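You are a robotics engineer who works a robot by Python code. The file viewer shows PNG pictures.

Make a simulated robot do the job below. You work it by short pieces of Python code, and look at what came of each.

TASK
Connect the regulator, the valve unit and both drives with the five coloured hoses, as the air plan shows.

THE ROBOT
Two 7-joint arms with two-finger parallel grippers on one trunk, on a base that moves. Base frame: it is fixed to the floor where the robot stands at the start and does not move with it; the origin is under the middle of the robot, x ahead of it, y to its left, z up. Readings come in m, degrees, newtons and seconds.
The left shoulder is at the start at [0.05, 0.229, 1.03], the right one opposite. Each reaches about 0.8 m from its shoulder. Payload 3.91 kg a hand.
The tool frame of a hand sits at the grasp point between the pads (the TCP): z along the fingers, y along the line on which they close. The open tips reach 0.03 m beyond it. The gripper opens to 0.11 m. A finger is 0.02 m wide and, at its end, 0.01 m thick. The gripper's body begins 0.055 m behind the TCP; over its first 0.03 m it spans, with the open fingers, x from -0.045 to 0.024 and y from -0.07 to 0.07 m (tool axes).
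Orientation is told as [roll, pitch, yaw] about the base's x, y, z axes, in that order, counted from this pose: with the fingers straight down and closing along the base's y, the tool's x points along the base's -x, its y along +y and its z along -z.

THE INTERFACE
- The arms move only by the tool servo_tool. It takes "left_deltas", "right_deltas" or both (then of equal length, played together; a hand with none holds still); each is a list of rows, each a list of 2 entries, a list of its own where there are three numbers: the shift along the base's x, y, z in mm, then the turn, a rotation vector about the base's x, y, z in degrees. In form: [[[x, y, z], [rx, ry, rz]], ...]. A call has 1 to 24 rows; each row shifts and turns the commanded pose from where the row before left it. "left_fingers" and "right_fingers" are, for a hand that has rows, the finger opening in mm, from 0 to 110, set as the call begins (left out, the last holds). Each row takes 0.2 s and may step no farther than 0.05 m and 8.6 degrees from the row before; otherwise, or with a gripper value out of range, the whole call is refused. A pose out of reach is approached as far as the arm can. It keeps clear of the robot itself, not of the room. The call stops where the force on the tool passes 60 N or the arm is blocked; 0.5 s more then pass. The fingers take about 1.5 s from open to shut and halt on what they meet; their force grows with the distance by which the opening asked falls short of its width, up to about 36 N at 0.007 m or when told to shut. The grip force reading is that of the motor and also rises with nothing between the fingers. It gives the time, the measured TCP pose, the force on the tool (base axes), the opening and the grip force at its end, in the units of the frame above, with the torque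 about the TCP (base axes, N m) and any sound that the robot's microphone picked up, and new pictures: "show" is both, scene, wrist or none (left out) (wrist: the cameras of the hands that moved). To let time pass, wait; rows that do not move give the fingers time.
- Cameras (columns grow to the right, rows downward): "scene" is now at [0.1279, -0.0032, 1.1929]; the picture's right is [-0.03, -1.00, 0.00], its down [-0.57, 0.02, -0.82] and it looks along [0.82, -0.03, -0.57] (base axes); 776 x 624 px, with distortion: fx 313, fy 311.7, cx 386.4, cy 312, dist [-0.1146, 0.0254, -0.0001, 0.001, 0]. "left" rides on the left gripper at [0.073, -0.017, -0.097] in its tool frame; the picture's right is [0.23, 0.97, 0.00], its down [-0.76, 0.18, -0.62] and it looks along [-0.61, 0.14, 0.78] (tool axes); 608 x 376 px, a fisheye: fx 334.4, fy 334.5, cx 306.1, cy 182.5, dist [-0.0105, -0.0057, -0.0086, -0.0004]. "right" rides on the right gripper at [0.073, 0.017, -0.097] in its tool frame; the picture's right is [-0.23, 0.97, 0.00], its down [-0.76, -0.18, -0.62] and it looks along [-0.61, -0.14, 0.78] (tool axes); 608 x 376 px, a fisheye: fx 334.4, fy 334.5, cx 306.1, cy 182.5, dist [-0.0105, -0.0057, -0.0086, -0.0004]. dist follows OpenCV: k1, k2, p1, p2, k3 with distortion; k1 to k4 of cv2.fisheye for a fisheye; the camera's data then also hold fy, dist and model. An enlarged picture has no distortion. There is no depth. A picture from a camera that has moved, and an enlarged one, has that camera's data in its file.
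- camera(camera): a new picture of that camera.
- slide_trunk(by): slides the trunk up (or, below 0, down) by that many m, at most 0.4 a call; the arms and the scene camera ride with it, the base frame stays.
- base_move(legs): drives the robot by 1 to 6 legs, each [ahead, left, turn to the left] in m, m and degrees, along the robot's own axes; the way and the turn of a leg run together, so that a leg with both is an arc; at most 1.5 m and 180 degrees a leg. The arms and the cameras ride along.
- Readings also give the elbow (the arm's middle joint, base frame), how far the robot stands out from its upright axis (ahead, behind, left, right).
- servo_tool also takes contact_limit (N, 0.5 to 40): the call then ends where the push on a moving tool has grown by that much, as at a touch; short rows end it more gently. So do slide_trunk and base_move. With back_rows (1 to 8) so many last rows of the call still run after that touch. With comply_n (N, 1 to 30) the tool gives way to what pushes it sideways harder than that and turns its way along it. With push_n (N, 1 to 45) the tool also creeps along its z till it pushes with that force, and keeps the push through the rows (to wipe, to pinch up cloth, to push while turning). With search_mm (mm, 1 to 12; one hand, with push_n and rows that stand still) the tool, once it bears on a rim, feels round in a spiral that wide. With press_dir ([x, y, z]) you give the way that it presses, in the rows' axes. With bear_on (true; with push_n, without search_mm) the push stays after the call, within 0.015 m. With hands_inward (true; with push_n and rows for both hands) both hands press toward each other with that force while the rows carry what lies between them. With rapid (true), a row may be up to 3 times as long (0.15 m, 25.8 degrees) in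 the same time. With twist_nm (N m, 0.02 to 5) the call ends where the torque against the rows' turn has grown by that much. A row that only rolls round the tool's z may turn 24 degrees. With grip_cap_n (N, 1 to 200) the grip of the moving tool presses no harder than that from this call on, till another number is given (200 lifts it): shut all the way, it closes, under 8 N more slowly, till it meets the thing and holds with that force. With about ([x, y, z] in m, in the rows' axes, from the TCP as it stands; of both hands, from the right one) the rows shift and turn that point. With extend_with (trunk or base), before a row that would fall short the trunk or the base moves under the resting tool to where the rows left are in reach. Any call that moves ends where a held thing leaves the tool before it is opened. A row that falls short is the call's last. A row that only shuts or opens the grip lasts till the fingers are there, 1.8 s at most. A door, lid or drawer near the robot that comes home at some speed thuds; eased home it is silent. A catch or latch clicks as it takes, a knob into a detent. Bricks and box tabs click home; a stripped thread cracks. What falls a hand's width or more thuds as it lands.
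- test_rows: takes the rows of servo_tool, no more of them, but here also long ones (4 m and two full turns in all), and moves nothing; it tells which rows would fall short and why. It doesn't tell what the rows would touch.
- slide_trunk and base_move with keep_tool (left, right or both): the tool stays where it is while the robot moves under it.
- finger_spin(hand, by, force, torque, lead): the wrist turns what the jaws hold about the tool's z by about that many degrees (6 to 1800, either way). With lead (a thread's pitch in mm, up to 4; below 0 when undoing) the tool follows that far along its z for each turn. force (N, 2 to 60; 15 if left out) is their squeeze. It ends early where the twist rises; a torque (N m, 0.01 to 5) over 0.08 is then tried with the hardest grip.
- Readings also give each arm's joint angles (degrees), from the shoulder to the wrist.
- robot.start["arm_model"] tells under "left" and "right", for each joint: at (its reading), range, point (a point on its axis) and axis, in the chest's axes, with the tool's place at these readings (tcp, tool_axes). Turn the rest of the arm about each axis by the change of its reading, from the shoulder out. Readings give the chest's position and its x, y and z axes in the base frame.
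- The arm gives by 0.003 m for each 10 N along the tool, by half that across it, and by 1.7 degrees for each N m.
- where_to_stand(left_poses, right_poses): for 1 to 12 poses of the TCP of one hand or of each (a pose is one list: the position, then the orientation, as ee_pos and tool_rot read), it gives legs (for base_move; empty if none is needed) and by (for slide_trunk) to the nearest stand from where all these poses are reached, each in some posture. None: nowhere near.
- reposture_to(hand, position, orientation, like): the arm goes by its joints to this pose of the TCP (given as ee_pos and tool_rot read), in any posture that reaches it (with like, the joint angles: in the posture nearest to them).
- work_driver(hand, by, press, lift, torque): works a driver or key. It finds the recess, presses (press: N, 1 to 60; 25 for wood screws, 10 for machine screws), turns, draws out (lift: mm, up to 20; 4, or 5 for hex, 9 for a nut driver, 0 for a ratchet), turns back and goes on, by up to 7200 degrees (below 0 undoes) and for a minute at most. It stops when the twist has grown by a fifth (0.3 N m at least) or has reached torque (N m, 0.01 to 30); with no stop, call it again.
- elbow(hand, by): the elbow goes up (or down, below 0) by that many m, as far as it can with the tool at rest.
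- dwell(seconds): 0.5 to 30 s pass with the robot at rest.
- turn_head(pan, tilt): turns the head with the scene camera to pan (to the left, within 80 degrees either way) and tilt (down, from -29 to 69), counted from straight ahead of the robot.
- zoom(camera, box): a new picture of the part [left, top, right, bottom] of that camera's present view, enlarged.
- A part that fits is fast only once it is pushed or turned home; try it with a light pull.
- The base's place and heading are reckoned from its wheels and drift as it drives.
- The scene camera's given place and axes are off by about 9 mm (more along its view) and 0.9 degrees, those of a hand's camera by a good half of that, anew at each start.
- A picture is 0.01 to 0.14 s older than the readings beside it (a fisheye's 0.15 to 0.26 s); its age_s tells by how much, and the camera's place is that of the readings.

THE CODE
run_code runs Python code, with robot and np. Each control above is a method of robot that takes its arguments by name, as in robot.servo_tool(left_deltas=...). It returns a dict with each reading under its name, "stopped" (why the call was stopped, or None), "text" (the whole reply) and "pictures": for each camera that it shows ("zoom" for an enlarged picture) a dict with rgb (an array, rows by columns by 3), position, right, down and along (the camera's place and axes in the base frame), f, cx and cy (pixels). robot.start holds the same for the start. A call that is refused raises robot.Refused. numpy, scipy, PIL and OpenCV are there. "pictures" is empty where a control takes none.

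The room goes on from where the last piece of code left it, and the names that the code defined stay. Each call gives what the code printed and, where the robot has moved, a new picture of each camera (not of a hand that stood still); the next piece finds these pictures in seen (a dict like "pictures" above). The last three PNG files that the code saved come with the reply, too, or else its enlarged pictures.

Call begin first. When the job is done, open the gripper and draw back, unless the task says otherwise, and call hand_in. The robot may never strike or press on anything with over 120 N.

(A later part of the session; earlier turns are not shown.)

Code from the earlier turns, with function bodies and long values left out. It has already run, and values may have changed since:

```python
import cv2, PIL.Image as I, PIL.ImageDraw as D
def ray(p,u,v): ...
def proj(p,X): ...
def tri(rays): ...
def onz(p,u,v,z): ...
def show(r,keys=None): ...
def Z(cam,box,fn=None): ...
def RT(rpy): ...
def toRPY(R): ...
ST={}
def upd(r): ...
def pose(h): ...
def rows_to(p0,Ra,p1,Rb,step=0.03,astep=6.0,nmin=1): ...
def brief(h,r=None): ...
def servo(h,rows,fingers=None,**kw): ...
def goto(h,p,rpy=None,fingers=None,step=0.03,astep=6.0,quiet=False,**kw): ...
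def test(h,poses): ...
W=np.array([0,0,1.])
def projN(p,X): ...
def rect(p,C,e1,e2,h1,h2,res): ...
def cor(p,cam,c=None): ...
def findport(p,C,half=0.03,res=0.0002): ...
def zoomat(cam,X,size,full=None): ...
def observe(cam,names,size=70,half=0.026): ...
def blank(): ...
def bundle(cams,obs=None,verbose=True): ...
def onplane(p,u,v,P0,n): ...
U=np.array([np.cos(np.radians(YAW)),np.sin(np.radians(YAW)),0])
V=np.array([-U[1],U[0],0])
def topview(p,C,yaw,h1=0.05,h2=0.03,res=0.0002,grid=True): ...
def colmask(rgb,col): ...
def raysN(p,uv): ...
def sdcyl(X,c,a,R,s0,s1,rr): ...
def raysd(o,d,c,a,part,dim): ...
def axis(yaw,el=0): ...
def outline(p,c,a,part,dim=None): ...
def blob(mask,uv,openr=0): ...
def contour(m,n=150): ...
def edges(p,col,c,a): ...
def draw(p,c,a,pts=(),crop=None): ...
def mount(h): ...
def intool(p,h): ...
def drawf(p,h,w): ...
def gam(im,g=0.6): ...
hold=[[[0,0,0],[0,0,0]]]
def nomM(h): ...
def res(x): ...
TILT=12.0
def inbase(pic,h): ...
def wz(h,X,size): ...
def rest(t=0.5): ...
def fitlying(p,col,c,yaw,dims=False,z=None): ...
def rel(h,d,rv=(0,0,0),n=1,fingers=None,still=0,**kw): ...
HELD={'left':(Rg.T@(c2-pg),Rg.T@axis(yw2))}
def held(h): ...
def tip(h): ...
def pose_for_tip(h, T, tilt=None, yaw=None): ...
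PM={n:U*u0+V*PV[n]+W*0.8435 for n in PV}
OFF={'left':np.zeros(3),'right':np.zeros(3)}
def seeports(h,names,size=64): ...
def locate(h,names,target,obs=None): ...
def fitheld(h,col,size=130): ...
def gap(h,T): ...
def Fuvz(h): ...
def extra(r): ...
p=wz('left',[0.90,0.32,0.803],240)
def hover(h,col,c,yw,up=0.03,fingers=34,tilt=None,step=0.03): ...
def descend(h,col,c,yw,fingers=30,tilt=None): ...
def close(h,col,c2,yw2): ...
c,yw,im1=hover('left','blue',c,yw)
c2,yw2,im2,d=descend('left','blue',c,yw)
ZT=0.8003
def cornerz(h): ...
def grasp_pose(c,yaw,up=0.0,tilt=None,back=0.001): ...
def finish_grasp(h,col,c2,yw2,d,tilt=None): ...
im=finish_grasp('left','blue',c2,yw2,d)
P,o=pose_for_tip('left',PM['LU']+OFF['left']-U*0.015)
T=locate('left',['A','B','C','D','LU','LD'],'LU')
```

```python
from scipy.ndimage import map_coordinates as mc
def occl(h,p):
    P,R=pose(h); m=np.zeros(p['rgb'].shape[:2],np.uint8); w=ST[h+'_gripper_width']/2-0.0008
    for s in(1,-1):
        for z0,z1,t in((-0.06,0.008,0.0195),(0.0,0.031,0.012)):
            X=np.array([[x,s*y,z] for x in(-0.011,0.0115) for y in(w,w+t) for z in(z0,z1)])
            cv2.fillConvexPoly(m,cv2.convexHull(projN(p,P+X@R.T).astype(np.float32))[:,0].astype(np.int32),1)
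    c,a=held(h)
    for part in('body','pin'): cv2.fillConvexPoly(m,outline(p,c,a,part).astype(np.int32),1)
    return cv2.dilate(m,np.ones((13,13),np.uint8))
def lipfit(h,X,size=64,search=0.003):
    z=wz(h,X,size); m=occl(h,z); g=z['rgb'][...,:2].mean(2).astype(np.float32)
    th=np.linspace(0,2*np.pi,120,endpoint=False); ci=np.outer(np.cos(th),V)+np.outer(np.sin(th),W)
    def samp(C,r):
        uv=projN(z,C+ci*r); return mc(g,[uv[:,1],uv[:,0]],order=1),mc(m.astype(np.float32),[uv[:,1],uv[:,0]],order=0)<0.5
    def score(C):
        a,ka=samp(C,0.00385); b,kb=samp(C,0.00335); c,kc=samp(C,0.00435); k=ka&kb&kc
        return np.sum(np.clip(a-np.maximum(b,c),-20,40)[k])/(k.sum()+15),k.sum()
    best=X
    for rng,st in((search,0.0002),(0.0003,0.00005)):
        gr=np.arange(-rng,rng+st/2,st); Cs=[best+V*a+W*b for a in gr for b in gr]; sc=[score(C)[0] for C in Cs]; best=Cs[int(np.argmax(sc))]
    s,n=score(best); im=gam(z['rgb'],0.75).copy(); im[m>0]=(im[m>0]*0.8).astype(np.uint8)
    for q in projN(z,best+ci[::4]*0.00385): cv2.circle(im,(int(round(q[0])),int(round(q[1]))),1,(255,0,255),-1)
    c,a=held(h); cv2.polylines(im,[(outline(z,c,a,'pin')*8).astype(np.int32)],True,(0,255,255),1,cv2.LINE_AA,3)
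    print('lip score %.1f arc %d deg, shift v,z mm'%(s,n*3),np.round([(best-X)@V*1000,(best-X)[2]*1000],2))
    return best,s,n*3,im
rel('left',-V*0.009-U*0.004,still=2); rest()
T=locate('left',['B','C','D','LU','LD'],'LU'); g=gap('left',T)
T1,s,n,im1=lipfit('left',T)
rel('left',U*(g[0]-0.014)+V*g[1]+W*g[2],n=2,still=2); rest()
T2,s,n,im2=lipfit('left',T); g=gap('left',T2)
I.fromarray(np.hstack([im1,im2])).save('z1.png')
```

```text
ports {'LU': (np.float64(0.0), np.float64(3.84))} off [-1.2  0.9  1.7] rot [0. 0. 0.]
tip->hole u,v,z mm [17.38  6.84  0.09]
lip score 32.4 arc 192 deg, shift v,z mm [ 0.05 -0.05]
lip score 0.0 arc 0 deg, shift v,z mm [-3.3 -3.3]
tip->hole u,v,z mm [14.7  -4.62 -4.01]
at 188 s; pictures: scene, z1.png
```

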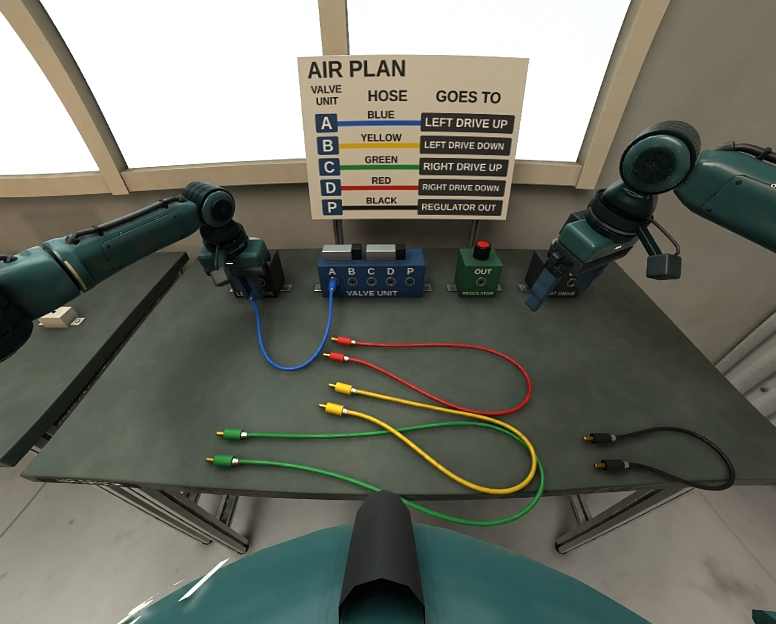

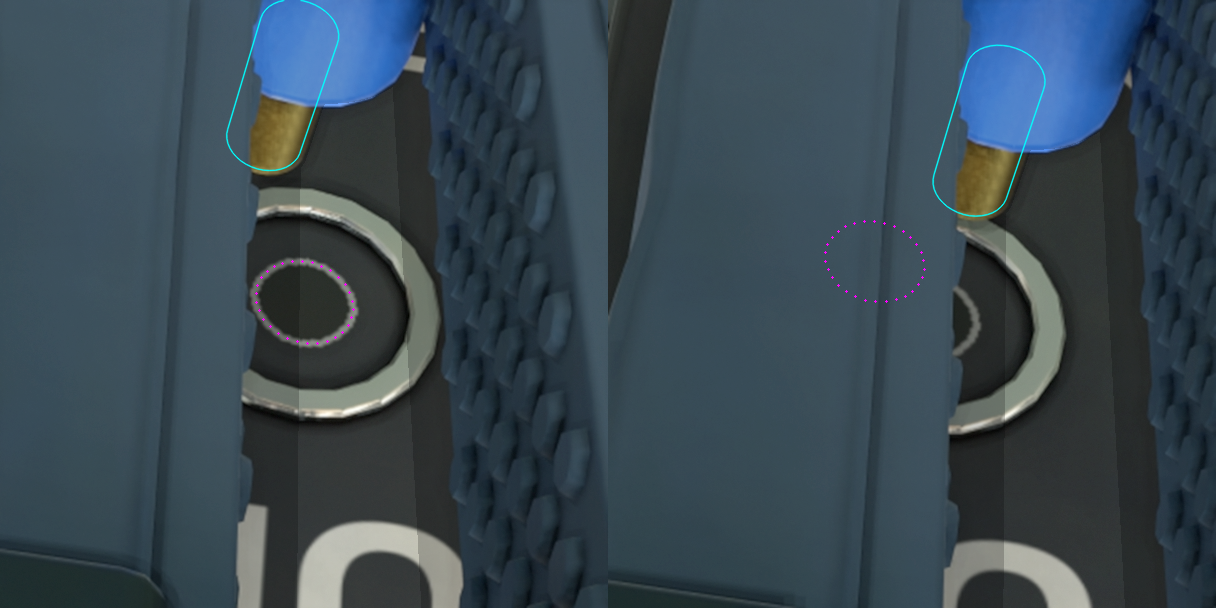

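```python
def occl(h,p):
    P,R=pose(h); m=np.zeros(p['rgb'].shape[:2],np.uint8); w=0.0078
    for s in(1,-1):
        for z0,z1,t in((-0.06,0.008,0.019),(0.0,0.031,0.012)):
            X=np.array([[x,s*y,z] for x in(-0.0105,0.0105) for y in(w,w+t) for z in(z0,z1)])
            cv2.fillConvexPoly(m,cv2.convexHull(projN(p,P+X@R.T).astype(np.float32))[:,0].astype(np.int32),1)
    X=np.array([[x,y,-0.055] for x in(-0.045,0.026) for y in(-0.07,0.07)]); uv=projN(p,P+np.array([[0.0255,y,-0.055] for y in(-0.03,0.03)])@R.T)
    c,a=held(h)
    for part in('body','pin'): cv2.fillConvexPoly(m,outline(p,c,a,part).astype(np.int32),1)
    return cv2.dilate(m,np.ones((13,13),np.uint8))
RES=0.0001
def patch(h,X,half,size=72):
    z=wz(h,X,size); m=occl(h,z)
    im,_=rect(z,X,-V,-W,half,half,RES); q=dict(z); q['rgb']=((1-m)*255).astype(np.uint8); ok,_=rect(q,X,-V,-W,half,half,RES)
    g=im[...,:2].mean(2).astype(np.float32); ok=(ok>250).astype(np.float32)
    bl=cv2.GaussianBlur(g*ok,(0,0),20)/(cv2.GaussianBlur(ok,(0,0),20)+1e-6)
    return (g-bl)*ok,ok,im
def track(h,ref,X):
    g0,k0,im0=ref; half=(g0.shape[0]-1)/2*RES; n=35
    g1,k1,im1=patch(h,X,half+n*RES)
    cc=lambda a,b: cv2.matchTemplate(a,b,cv2.TM_CCORR)
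    s=cc(g1,g0)/np.sqrt(np.maximum(cc(g1*g1,k0)*cc(k1,g0*g0),1e-6))
    _,sc,_,loc=cv2.minMaxLoc(s); dx,dy=(loc[0]-n)*RES,(loc[1]-n)*RES
    Xn=X-V*dx-W*dy; print('track score %.2f shift v,z mm %.1f %.1f'%(sc,-dx*1000,-dy*1000))
    N=g0.shape[0]; a=(gam(im0,0.7)*(0.6+0.4*k0[...,None])).astype(np.uint8); b=(gam(im1,0.7)*(0.6+0.4*k1[...,None])).astype(np.uint8)[loc[1]:loc[1]+N,loc[0]:loc[0]+N].copy()
    for i in(a,b): cv2.circle(i,(N//2,N//2),38,(255,0,255),1)
    return Xn,sc,np.hstack([a,b])
rel('left',-V*0.007,still=2); rest()
T=locate('left',['B','C','D','LU','LD'],'LU'); g=gap('left',T)
REF=patch('left',T,0.013)
rel('left',U*(g[0]-0.012)+V*g[1]+W*g[2],n=2,still=2); rest()
T2,s,im=track('left',REF,T); g=gap('left',T2)
I.fromarray(im).resize((im.shape[1]*2,im.shape[0]*2)).save('z1.png')
```

```text
ports {'LU': (np.float64(0.0), np.float64(3.83))} off [-0.8  1.2  2.4] rot [0. 0. 0.]
tip->hole u,v,z mm [14.31  6.93 -0.64]
track score 0.97 shift v,z mm -0.5 0.3
tip->hole u,v,z mm [11.91 -0.44 -0.24]
at 191 s; pictures: scene, z1.png
```

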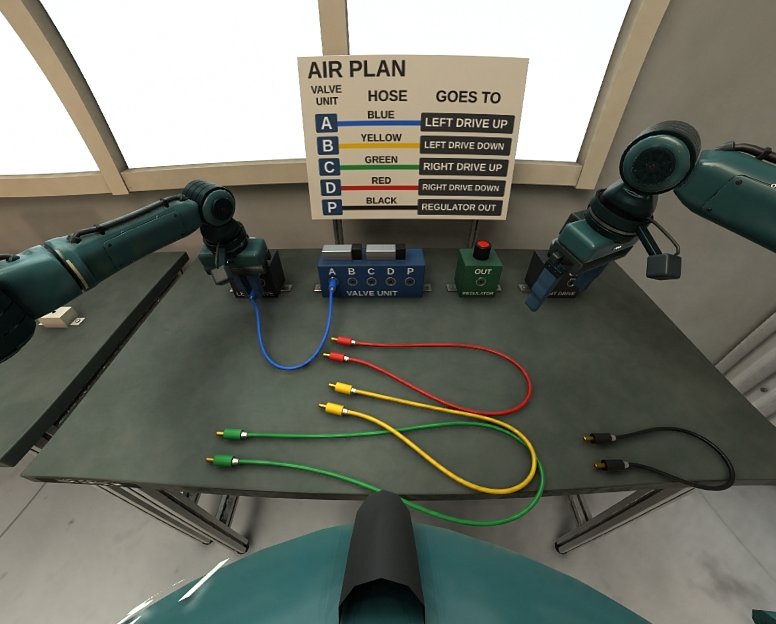

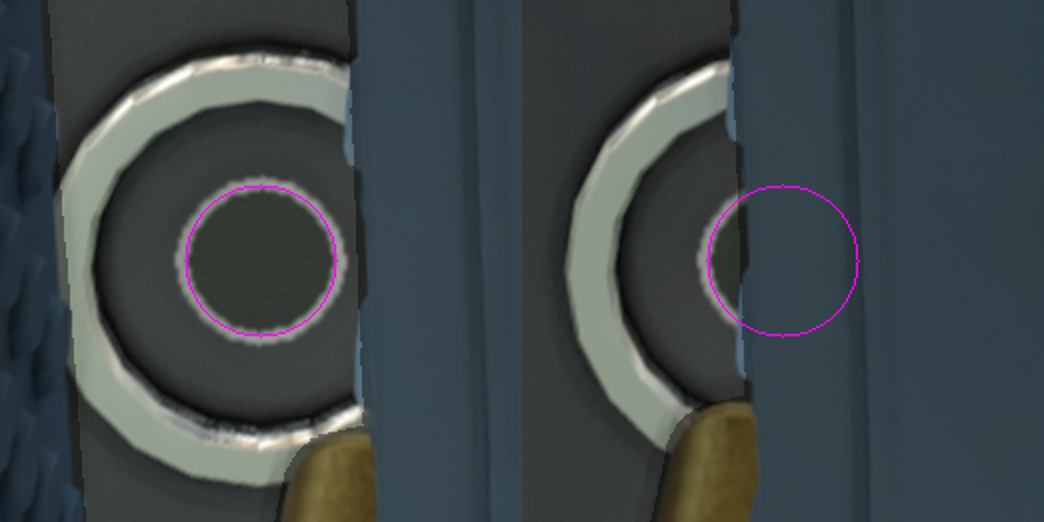

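```python
def enter(h,T,ref=None,names=None,target=None,dz=-0.0003):
    g=gap(h,T); rel(h,U*(g[0]-0.005)+V*g[1]+W*(g[2]+dz),n=2,still=2); rest()
    if ref is not None:
        Tn,s,im=track(h,ref,T)
        if s>0.75: T=Tn
    else: T=locate(h,names,target)
    g=gap(h,T); g[2]+=dz
    if np.hypot(g[1],g[2])>0.0005: rel(h,V*g[1]+W*g[2],still=2)
    n=int(g[0]*1000+9); r=rel(h,U*n/1000,n=n,contact_limit=6); rest()
    g=gap(h,T); print('F',Fuvz(h).round(1),extra(r)); return T,-g[0]
def pushhome(h,T,fmax=26):
    snapped=False; after=0
    for i in range(22):
        F=Fuvz(h); lat=np.clip(F[1:]*0.00012,-0.0004,0.0004)*(np.abs(F[1:])>2.5)
        r=rel(h,U*0.0012+V*lat[0]+W*lat[1],still=3); F=Fuvz(h); e=extra(r)
        print(i,'depth %.1f'%((tip(h)-T)@U*1000),F.round(1),e)
        if any('snap' in l or 'click' in l for l in e): snapped=True
        if snapped: after+=1
        if F[0]<-fmax or (snapped and (F[0]<-16 or after>3)): break
    return snapped
def tug_release(h,T,fingers=26):
    F=Fuvz(h); rel(h,U*min(0,(F[0]+3)*0.0004),n=2,still=3)
    for i in range(8):
        r=rel(h,-U*0.001,still=3); F=Fuvz(h); print('pull depth %.1f'%((tip(h)-T)@U*1000),F.round(1),extra(r))
        if F[0]>4: break
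    ok=F[0]>4
    if ok:
        rel(h,U*0.002,still=2); servo(h,hold*5,fingers=fingers); rel(h,-U*0.012+W*0.045,n=5); rest(); brief(h)
    return ok
T,dep=enter('left',T2,REF)
if dep>0.003:
    sn=pushhome('left',T); print('snap',sn)
c,a=held('left'); p=wz('left',c,150); I.fromarray(draw(p,c,a)).save('z1.png')
```

```text
tip->hole u,v,z mm [11.91 -0.44 -0.24]
track score 0.94 shift v,z mm -0.5 -0.9
tip->hole u,v,z mm [ 5.68  0.53 -0.84]
STOPPED stopped in row 11 (left hand): the force on the tool changed by as much as was asked; the commanded pose now lies on the row's line, as far along as the tool got
tip->hole u,v,z mm [-1.33 -3.22  1.05]
F [-1.4 -2.   1.5] ["stopped in row 11 (left hand): the force on the tool changed by as much as was asked; the commanded pose now lies on the row's line, as far along as the tool got"]
at 196 s; pictures: scene, left, z1.png
```

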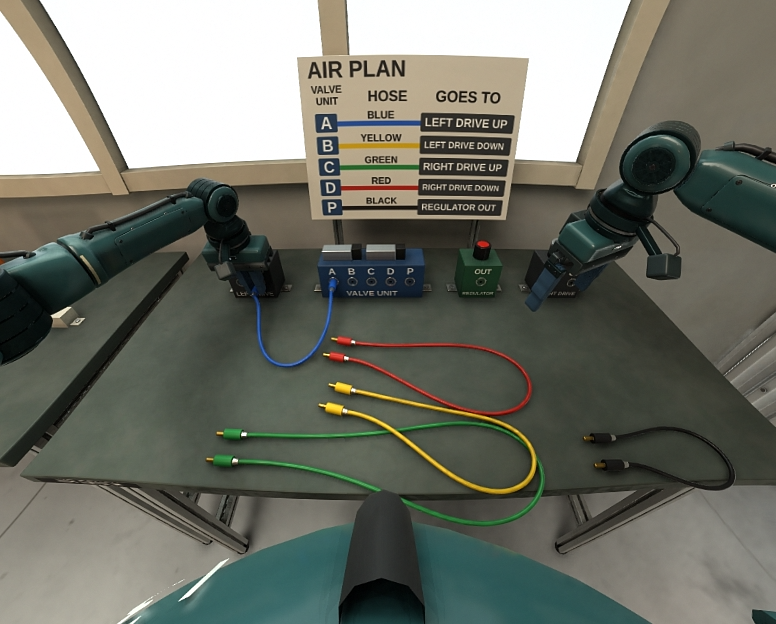

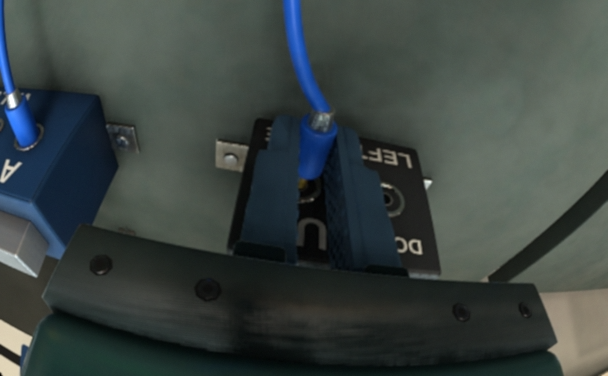

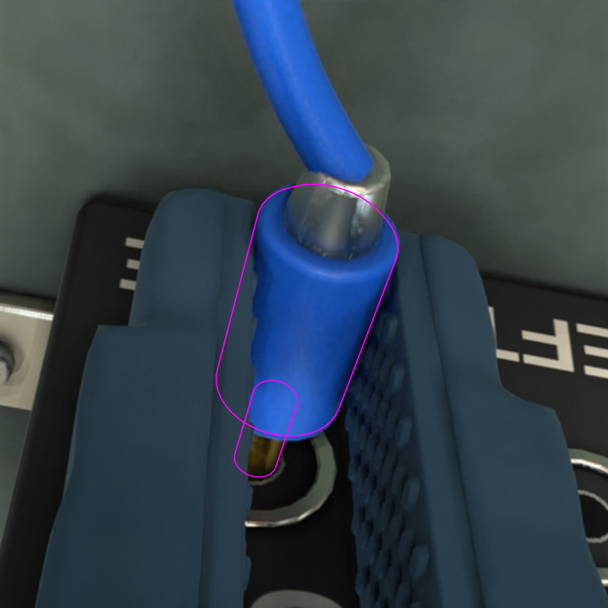

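```python
brief('left'); print(ST['left_joint angles'],ST['robot x, y, heading'],ST['chest position'])
Tn,s,im=track('left',REF,T); gap('left',Tn)
z=wz('left',tip('left'),50)
I.fromarray(gam(z['rgb'],0.65)).save('z2.png'); I.fromarray(im).resize((im.shape[1]*2,im.shape[0]*2)).save('z1.png')
```

```text
left pos [0.9917, 0.2909, 0.8678] rot [-0.2, -11.9, 2.9] F [-1.3, -1.8, 2.1] w 0.0135 g 36.1 stop None
[84.3, 35.4, -84.4, 63.7, 79.7, -79.3, 27.3] [0.3868, -0.0189, 3.7] [0.3858, -0.0197, 1.0802]
track score 0.91 shift v,z mm 2.7 -0.8
tip->hole u,v,z mm [-1.33 -0.52  0.25]
at 196 s; pictures: z2.png, z1.png
```

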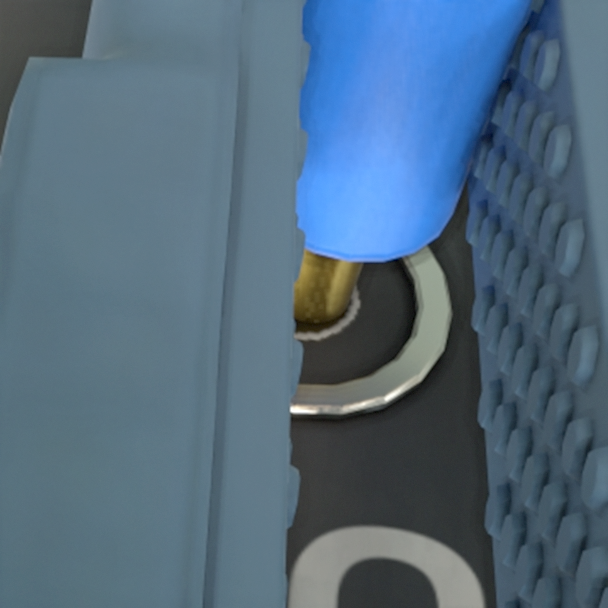

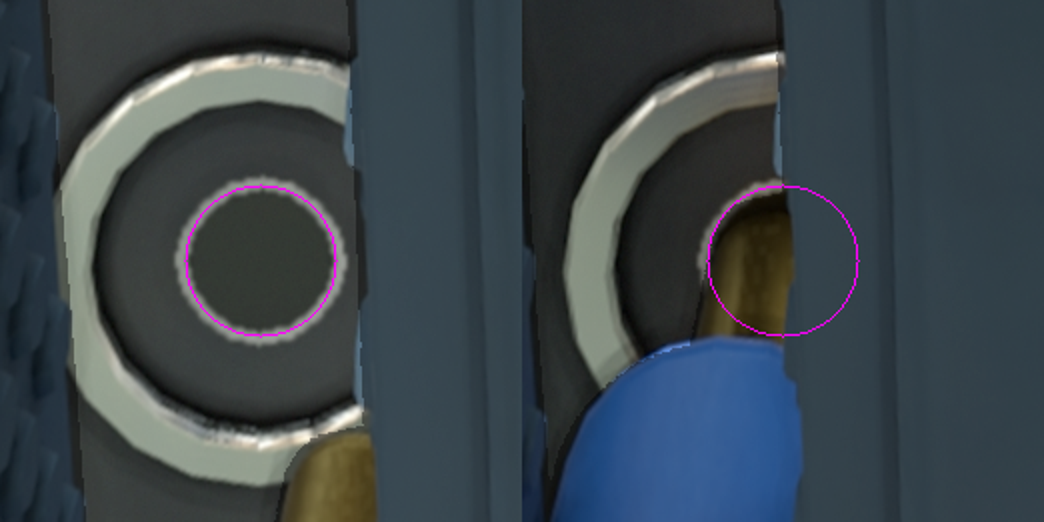

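```python
T=Tn
rel('left',-V*0.0008+W*0.0004,still=3); print(Fuvz('left'))
r=rel('left',U*0.008,n=8,contact_limit=7); rest(); g=gap('left',T); print(Fuvz('left'))
if -g[0]>0.004:
    sn=pushhome('left',T); print('snap',sn)
c,a=held('left'); p=wz('left',c,150); I.fromarray(draw(p,c,a)).save('z1.png')
```

```text
[-2.3061 -1.5779  0.97  ]
STOPPED stopped in row 4 (left hand): the force on the tool changed by as much as was asked; the commanded pose now lies on the row's line, as far along as the tool got
tip->hole u,v,z mm [-2.47  0.84 -0.14]
[ 0.6367 -0.4179  2.13  ]
at 199 s; pictures: scene, z1.png
```

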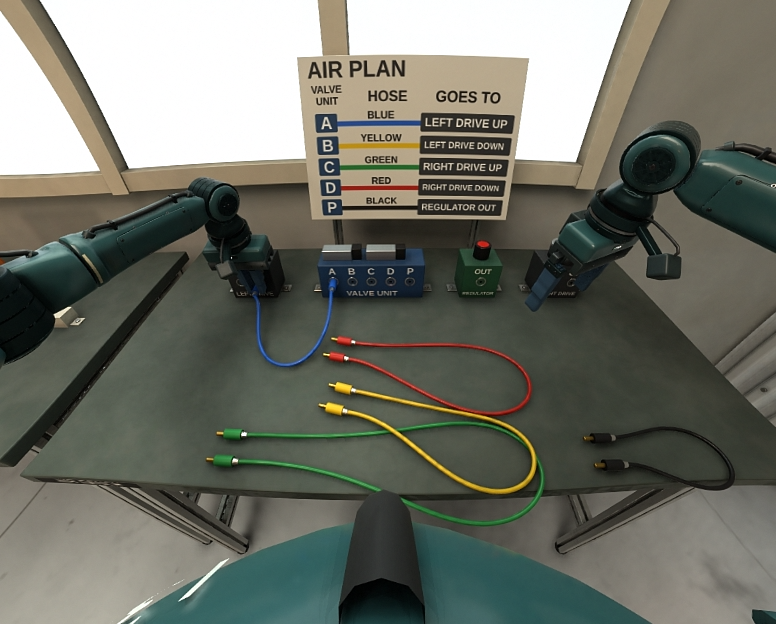

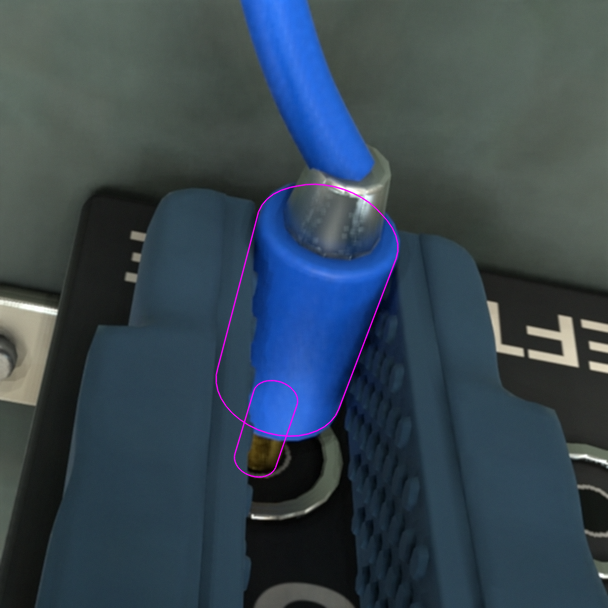

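```python
def pushhome(h,T,fmax=26):
    snapped=False; after=0
    for i in range(24):
        F=Fuvz(h); lat=np.clip(F[1:]*0.00015,-0.0004,0.0004)*(np.abs(F[1:])>1.5)
        r=rel(h,U*0.0013+V*lat[0]+W*lat[1],still=3); F=Fuvz(h); e=extra(r)
        print(i,'depth %.1f'%((tip(h)-T)@U*1000),F.round(1),e)
        if any('snap' in l or 'click' in l for l in e): snapped=True
        if snapped: after+=1
        if F[0]<-fmax or (snapped and (F[0]<-16 or after>3)): break
    return snapped
sn=pushhome('left',T); print('snap',sn)
c,a=held('left'); p=wz('left',c,150); I.fromarray(draw(p,c,a)).save('z1.png')
```

```text
0 depth 3.0 [-1.6 -0.7  0.9] []
1 depth 4.7 [-3.1 -0.7  0. ] []
2 depth 5.5 [-4.4 -0.5  0.4] []
3 depth 6.4 [-3.9 -0.2  0.6] []
4 depth 7.2 [-4.1 -0.   0.4] []
5 depth 7.5 [-5.5 -0.1  2.2] []
6 depth 8.9 [-7.1 -0.2  1.1] []
7 depth 9.8 [-9.3 -0.4  0.8] []
8 depth 9.4 [-11.8  -0.6   0.8] []
9 depth 9.7 [-13.1  -0.6   1.1] []
10 depth 14.0 [-11.3  -0.3   2. ] ['heard: snap']
11 depth 14.3 [-11.3  -0.7   0.6] []
12 depth 14.2 [-13.2  -0.1   1.4] []
13 depth 14.3 [-16.3  -0.4   1.8] []
snap True
at 212 s; pictures: scene, left, z1.png
```

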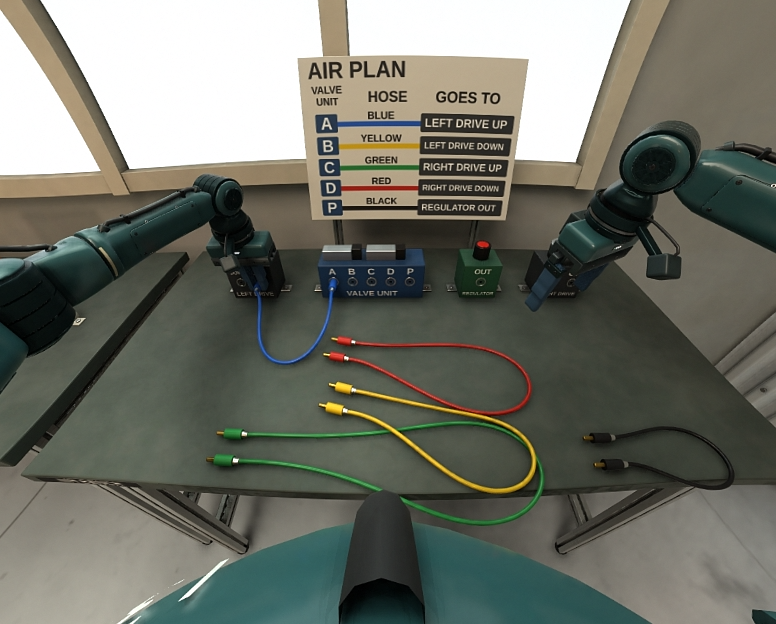

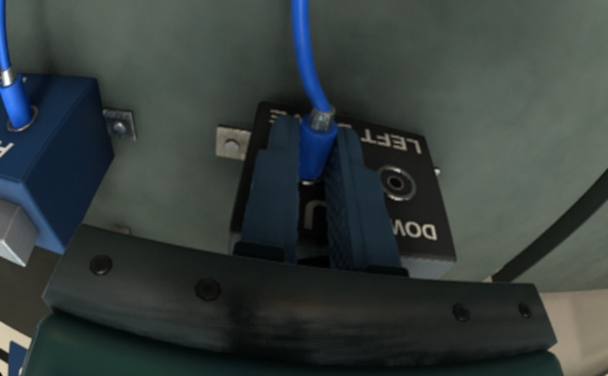

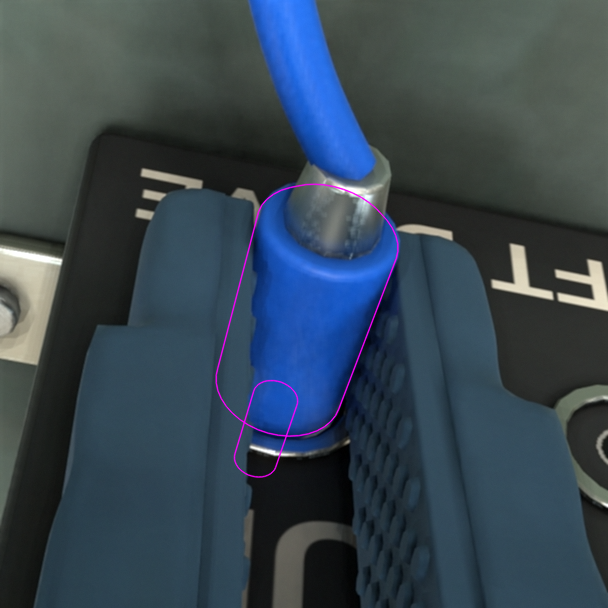

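```python
ok=tug_release('left',T); print(ok)
if ok:
    goto('left',[0.85,0.40,0.98],[0,-12,4],quiet=True); rest()
    sc=robot.camera(camera='scene')['pictures']['scene']
    zs=Z('scene',[300,315,400,425],'z1.png'); print(zs['rgb'].shape)
    for n,uv in [('r far',(343,340)),('r near',(335,356)),('y far',(341,386)),('y near',(333,408))]: print(n,onz(sc,*uv,0.808))
    test('right',[([0.88,0.0,0.93],[0,-12,60]),([0.88,0.075,0.832],[0,-12,88]),([0.9,-0.2,0.88],[0,-12,40]),([1.03,-0.337,0.869],[0,-12,3])])
```

```text
pull depth 14.3 [ 0.2 -0.7 -0.3] []
pull depth 14.3 [ 3.  -0.8 -2.1] []
pull depth 14.3 [ 6.1 -0.4 -2.4] []
left pos [0.9921, 0.2879, 0.9147] rot [-0.2, -11.8, 3.4] F [0.0, 0.0, 0.3] w 0.0256 g 0.1 stop None
True
(628, 776, 3)
r far [0.8956 0.0949 0.808 ]
r near [0.8564 0.1025 0.808 ]
y far [0.7945 0.0811 0.808 ]
y near [0.7534 0.0866 0.808 ]
10 every row is in reach
at 222 s; pictures: scene, left, z1.png
```

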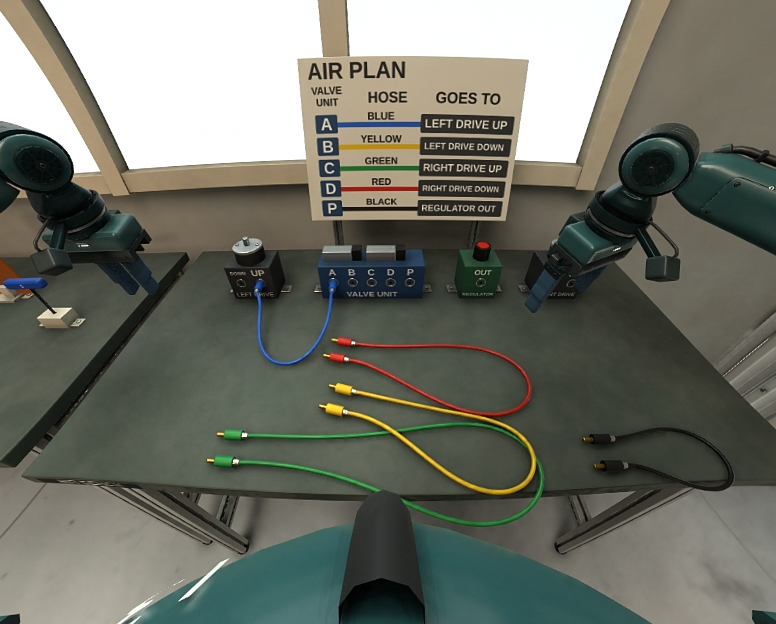

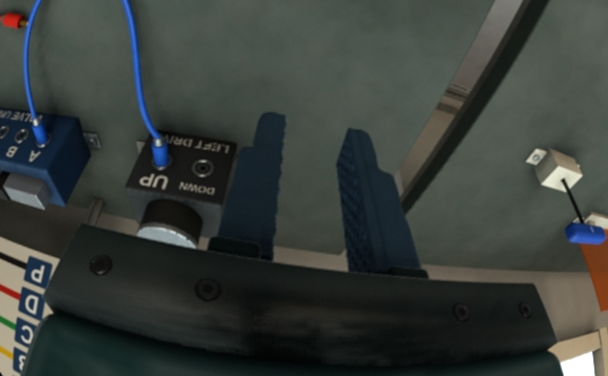

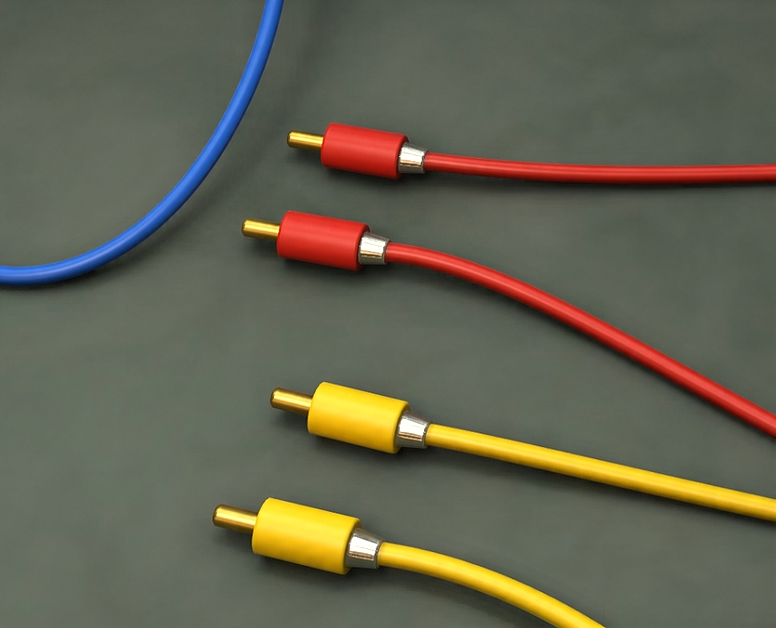

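```python
def grasp_pose(c,yaw,up=0.0,tilt=None,back=0.002):
    tilt=TILT if tilt is None else tilt; t=np.radians(tilt); a=axis(yaw)
    zt=ZT+0.03*np.cos(t)+0.01*np.sin(t)
    P=np.array(c)-a*back-a*(zt-c[2])*np.tan(t); P[2]=zt+up
    return P,[0,-tilt,yaw]
c=np.array([0.893,0.092,0.808])
goto('right',[0.88,0.0,0.93],[0,-12,65],fingers=40,quiet=True)
c,yw,im1=hover('right','red',c,80)
I.fromarray(im1).save('z1.png')
```

```text
plug [0.8985 0.0894 0.8078] yaw 80.4 med 0.10
at 226 s; pictures: scene, right, z1.png
```

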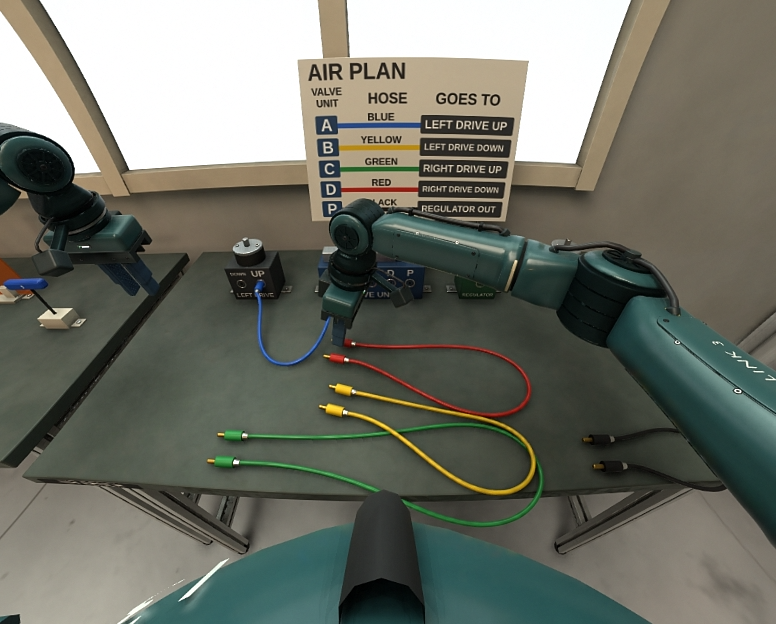

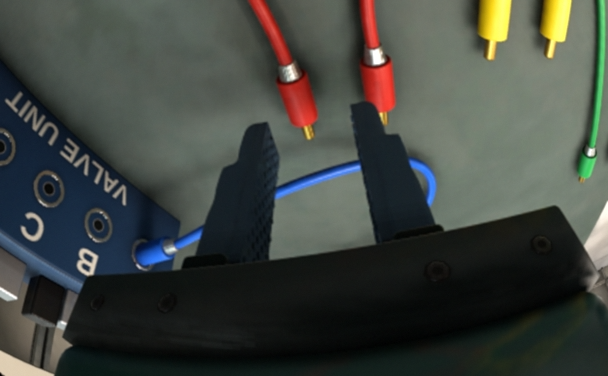

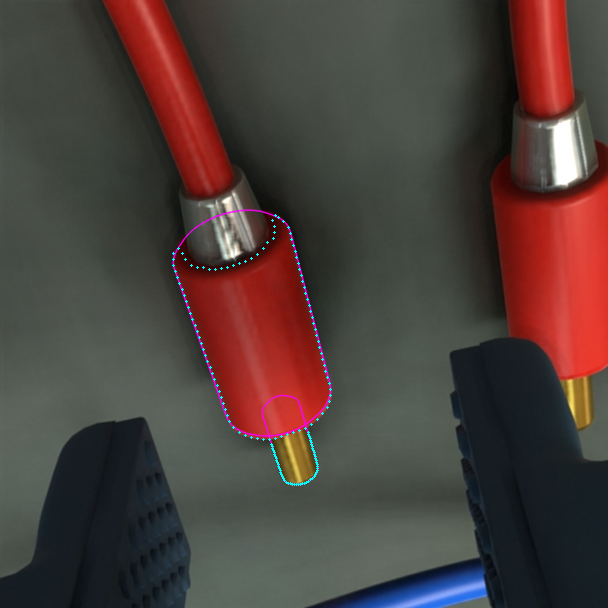

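```python
def finish_grasp(h,col,c2,yw2,d,tilt=None,lift=0.045):
    dy=(yw2-ST[h+'_tool_rot'][2]+180)%360-180
    if np.linalg.norm(d[:2])>0.001 or abs(dy)>1.5:
        rel(h,[d[0],d[1],0.0003],rv=[0,0,dy],still=2); rel(h,[0,0,-0.0003],still=2); rest()
    p=wz(h,c2,150); c2,yw2,im=fitlying(p,col,c2,yw2,z=cornerz(h)+0.0077)
    close(h,col,c2,yw2); print('HELD',HELD[h][0]*1000)
    rel(h,W*lift-axis(yw2)*0.008,n=5); rest(); brief(h)
    HELD[h],im2=fitheld(h,col)
    return np.hstack([im,im2])
c2,yw2,im2,d=descend('right','red',c,yw,fingers=28)
if abs(cornerz('right')-ZT)<0.003 and np.linalg.norm(d[:2])<0.005:
    im=finish_grasp('right','red',c2,yw2,d); I.fromarray(im).save('z1.png')
else: print('check',cornerz('right')); I.fromarray(im2).save('z1.png')
```

```text
STOPPED stopped in row 7 (right hand): the force on the tool changed by as much as was asked; the commanded pose now lies on the row's line, as far along as the tool got
right pos [0.8974, 0.0838, 0.8313] rot [0.0, -12.0, 80.2] F [-0.8, -0.5, -0.3] w 0.0276 g 0.1 stop None
plug [0.8979 0.0896 0.8078] yaw 80.5 med 0.18
diff mm [-0.7 -1.2  0.4] dyaw 0.3
plug [0.8983 0.089  0.8089] yaw 80.3 med 0.17
right pos [0.8969, 0.082, 0.8326] rot [0.0, -11.9, 80.5] F [0.7, 0.3, 0.1] w 0.0135 g 35.6 stop None
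HELD [-2.1299 -0.2693 24.6871]
right pos [0.8953, 0.0746, 0.8771] rot [0.1, -11.9, 80.5] F [0.4, 0.7, 0.5] w 0.0134 g 36.0 stop None
held mm [-2.56  0.5  24.92] tilt 12.8 side -1.3 tip moved [-0.33  0.24  0.62]
at 237 s; pictures: scene, right, z1.png
```

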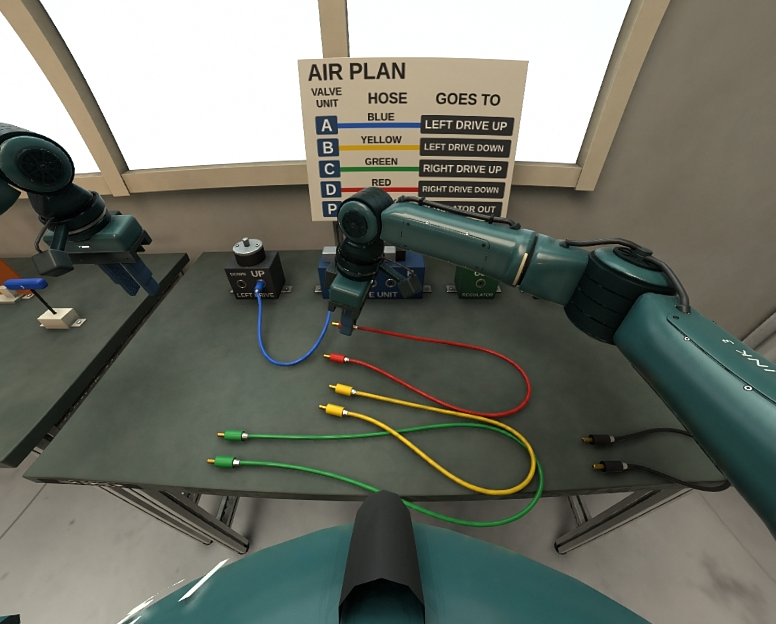

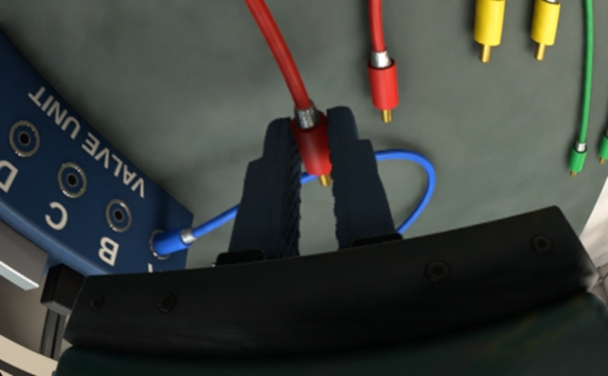

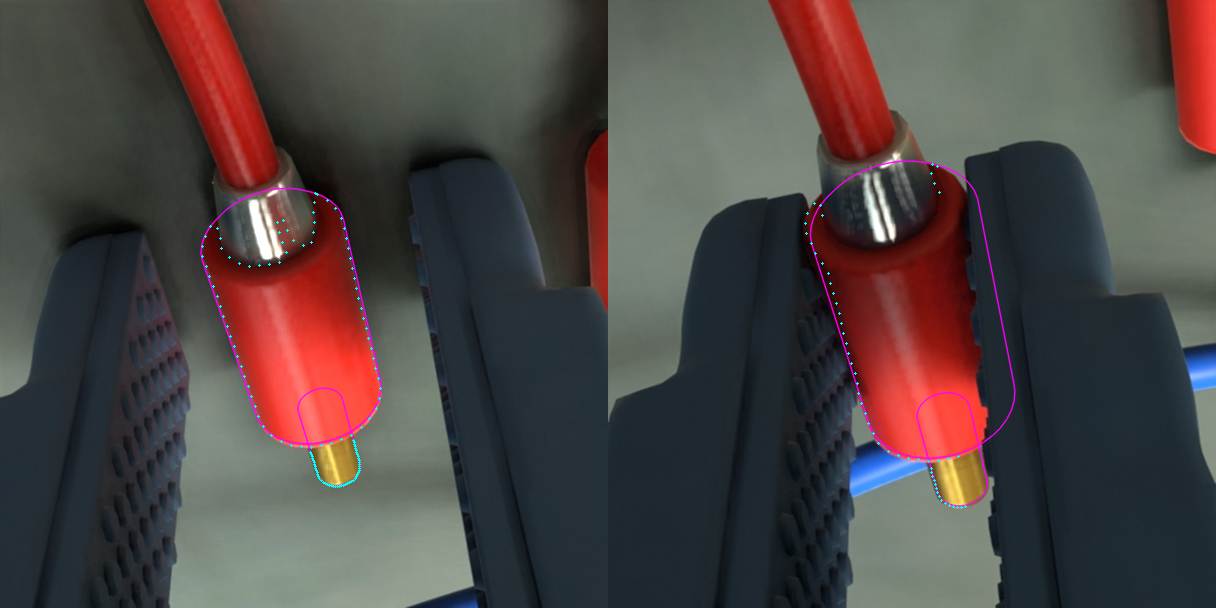

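```python
def straighten(h):
    c,a=HELD[h]; ty=c[1]+a[1]*0.027; a=np.array([a[0],0,a[2]]); a/=np.linalg.norm(a); HELD[h]=(np.array([c[0],ty,c[2]]),a)
straighten('right')
def scn(box=None):
    im=robot.camera(camera='scene')['pictures']['scene']['rgb']
    return im if box is None else im[box[1]:box[3],box[0]:box[2]]
ims=[]
for p,y in [([0.93,-0.01,0.96],68),([0.955,-0.14,0.99],38),([0.965,-0.27,0.96],12)]:
    goto('right',p,[0,-12,y],step=0.015,astep=4,quiet=True); ims.append(scn([280,200,720,540]))
P,o=pose_for_tip('right',PM['RD']+OFF['left']-U*0.04); goto('right',P,o,step=0.012,astep=3); rest()
I.fromarray(np.hstack(ims)).save('z1.png')
```

```text
right pos [0.9543, -0.1404, 0.9854] rot [0.1, -12.0, 38.2] F [0.5, -0.2, -0.3] w 0.0135 g 35.5 stop None
   err mm 4.7 deg 0.2 q [92.3, 33.8, -77.1, 81.9, 87.1, -92.6, 13.7] elbow [0.7297, -0.3808, 1.0956]
right pos [0.9674, -0.2688, 0.9616] rot [0.1, -12.1, 11.6] F [0.7, 0.4, 0.1] w 0.0135 g 35.7 stop None
   err mm 3.1 deg 0.4 q [88.8, 48.1, -76.9, 83.7, 82.4, -91.2, 26.8] elbow [0.6891, -0.4473, 1.0838]
right pos [0.9828, -0.3396, 0.868] rot [-0.2, -12.7, 3.4] F [0.0, 0.0, 0.5] w 0.0135 g 35.9 stop None
   err mm 1.9 deg 0.2 q [78.6, 52.8, -78.1, 78.0, 77.2, -80.0, 25.3] elbow [0.6645, -0.4681, 1.0484]
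at 247 s; pictures: scene, right, z1.png
```

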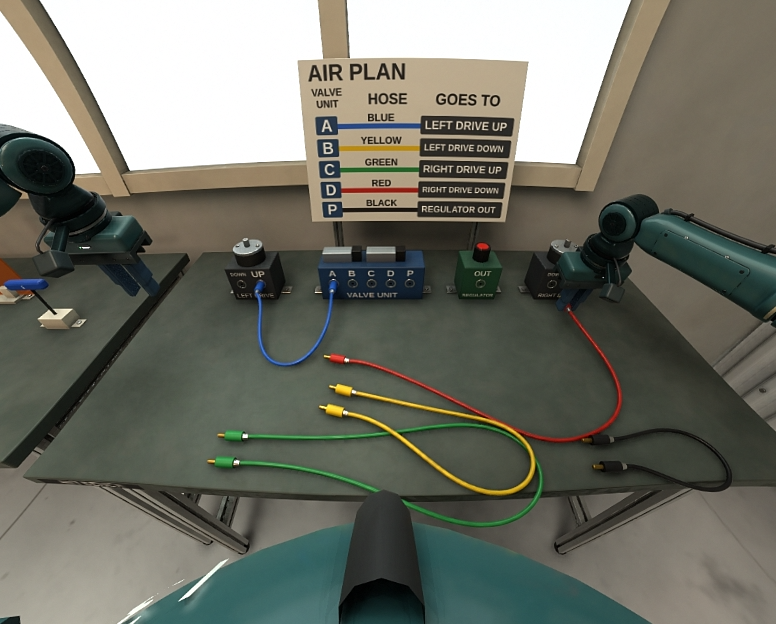

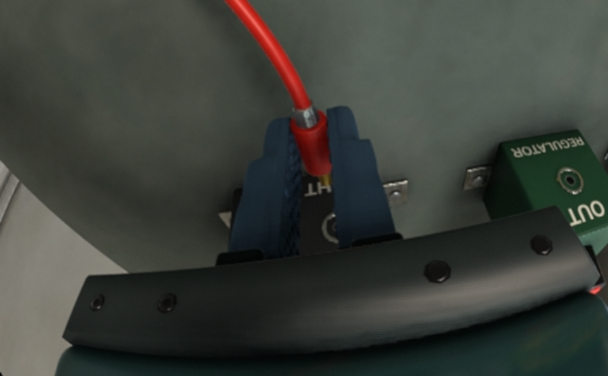

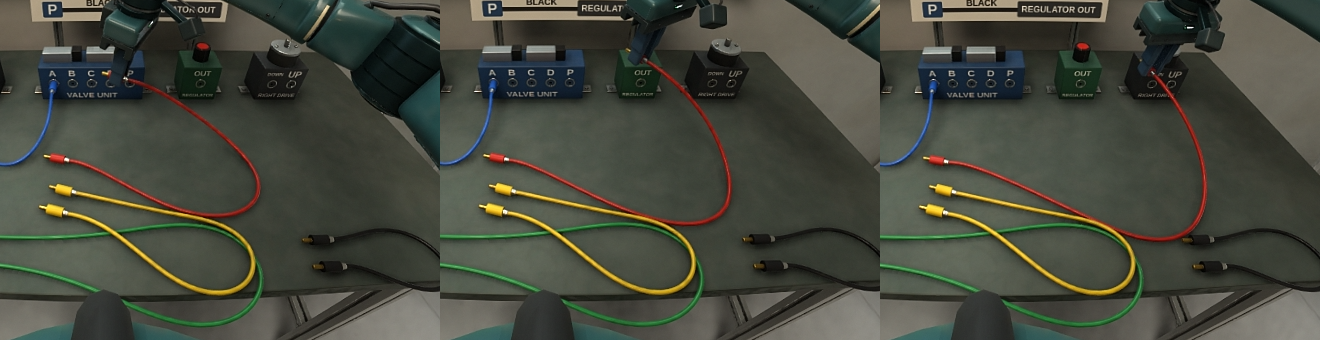

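```python
def sidelook(h,col,target,names,side=0.0065):
    s=-1 if h=='left' else 1
    HELD[h],imh=fitheld(h,col); straighten(h)
    P,o=pose_for_tip(h,PM[target]+OFF[h]-U*0.016+V*s*side); goto(h,P,o,step=0.008,quiet=True,contact_limit=6); rest()
    obs=seeports(h,names)
    if target not in obs:
        print('target not seen',list(obs)); 
        if obs: T=locate(h,names,target,obs); g=gap(h,T); rel(h,U*(g[0]-0.016)+V*(g[1]+s*side)+W*g[2],still=2); rest(); obs=seeports(h,names)
    T=locate(h,names,target,obs); g=gap(h,T)
    ref=patch(h,T,0.013); return T,ref,imh
OFF['right']=np.array([-0.001,0.001,0.002])
T,REF,imh=sidelook('right','red','RD',['P','R','RD','RU'])
g=gap('right',T); rel('right',U*(g[0]-0.010)+V*g[1]+W*g[2],n=2,still=2); rest()
T2,s,im=track('right',REF,T); g=gap('right',T2)
T3=locate('right',['P','R','RD','RU'],'RD'); gap('right',T3)
I.fromarray(imh).save('z2.png'); I.fromarray(im).resize((im.shape[1]*2,im.shape[0]*2)).save('z1.png')
```

```text
held mm [-2.85  0.37 25.09] tilt 13.2 side -0.7 tip moved [-0.25  0.15  0.36]
ports {'R': (np.float64(0.12), np.float64(3.83)), 'RD': (np.float64(0.0), np.float64(3.81))} off [-0.8  2.1  1.6] rot [ 0.1   0.01 -0.09]
tip->hole u,v,z mm [16.97 -5.36 -2.48]
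tip->hole u,v,z mm [16.97 -5.36 -2.48]
track score 0.95 shift v,z mm -1.4 -1.1
tip->hole u,v,z mm [11.17 -0.51 -1.52]
ports {'R': (np.float64(0.02), np.float64(3.87))} off [-0.7  1.7  1.1] rot [-0.02 -0.   -0.  ]
tip->hole u,v,z mm [11.24  0.52 -0.86]
at 250 s; pictures: scene, right, z2.png, z1.png
```

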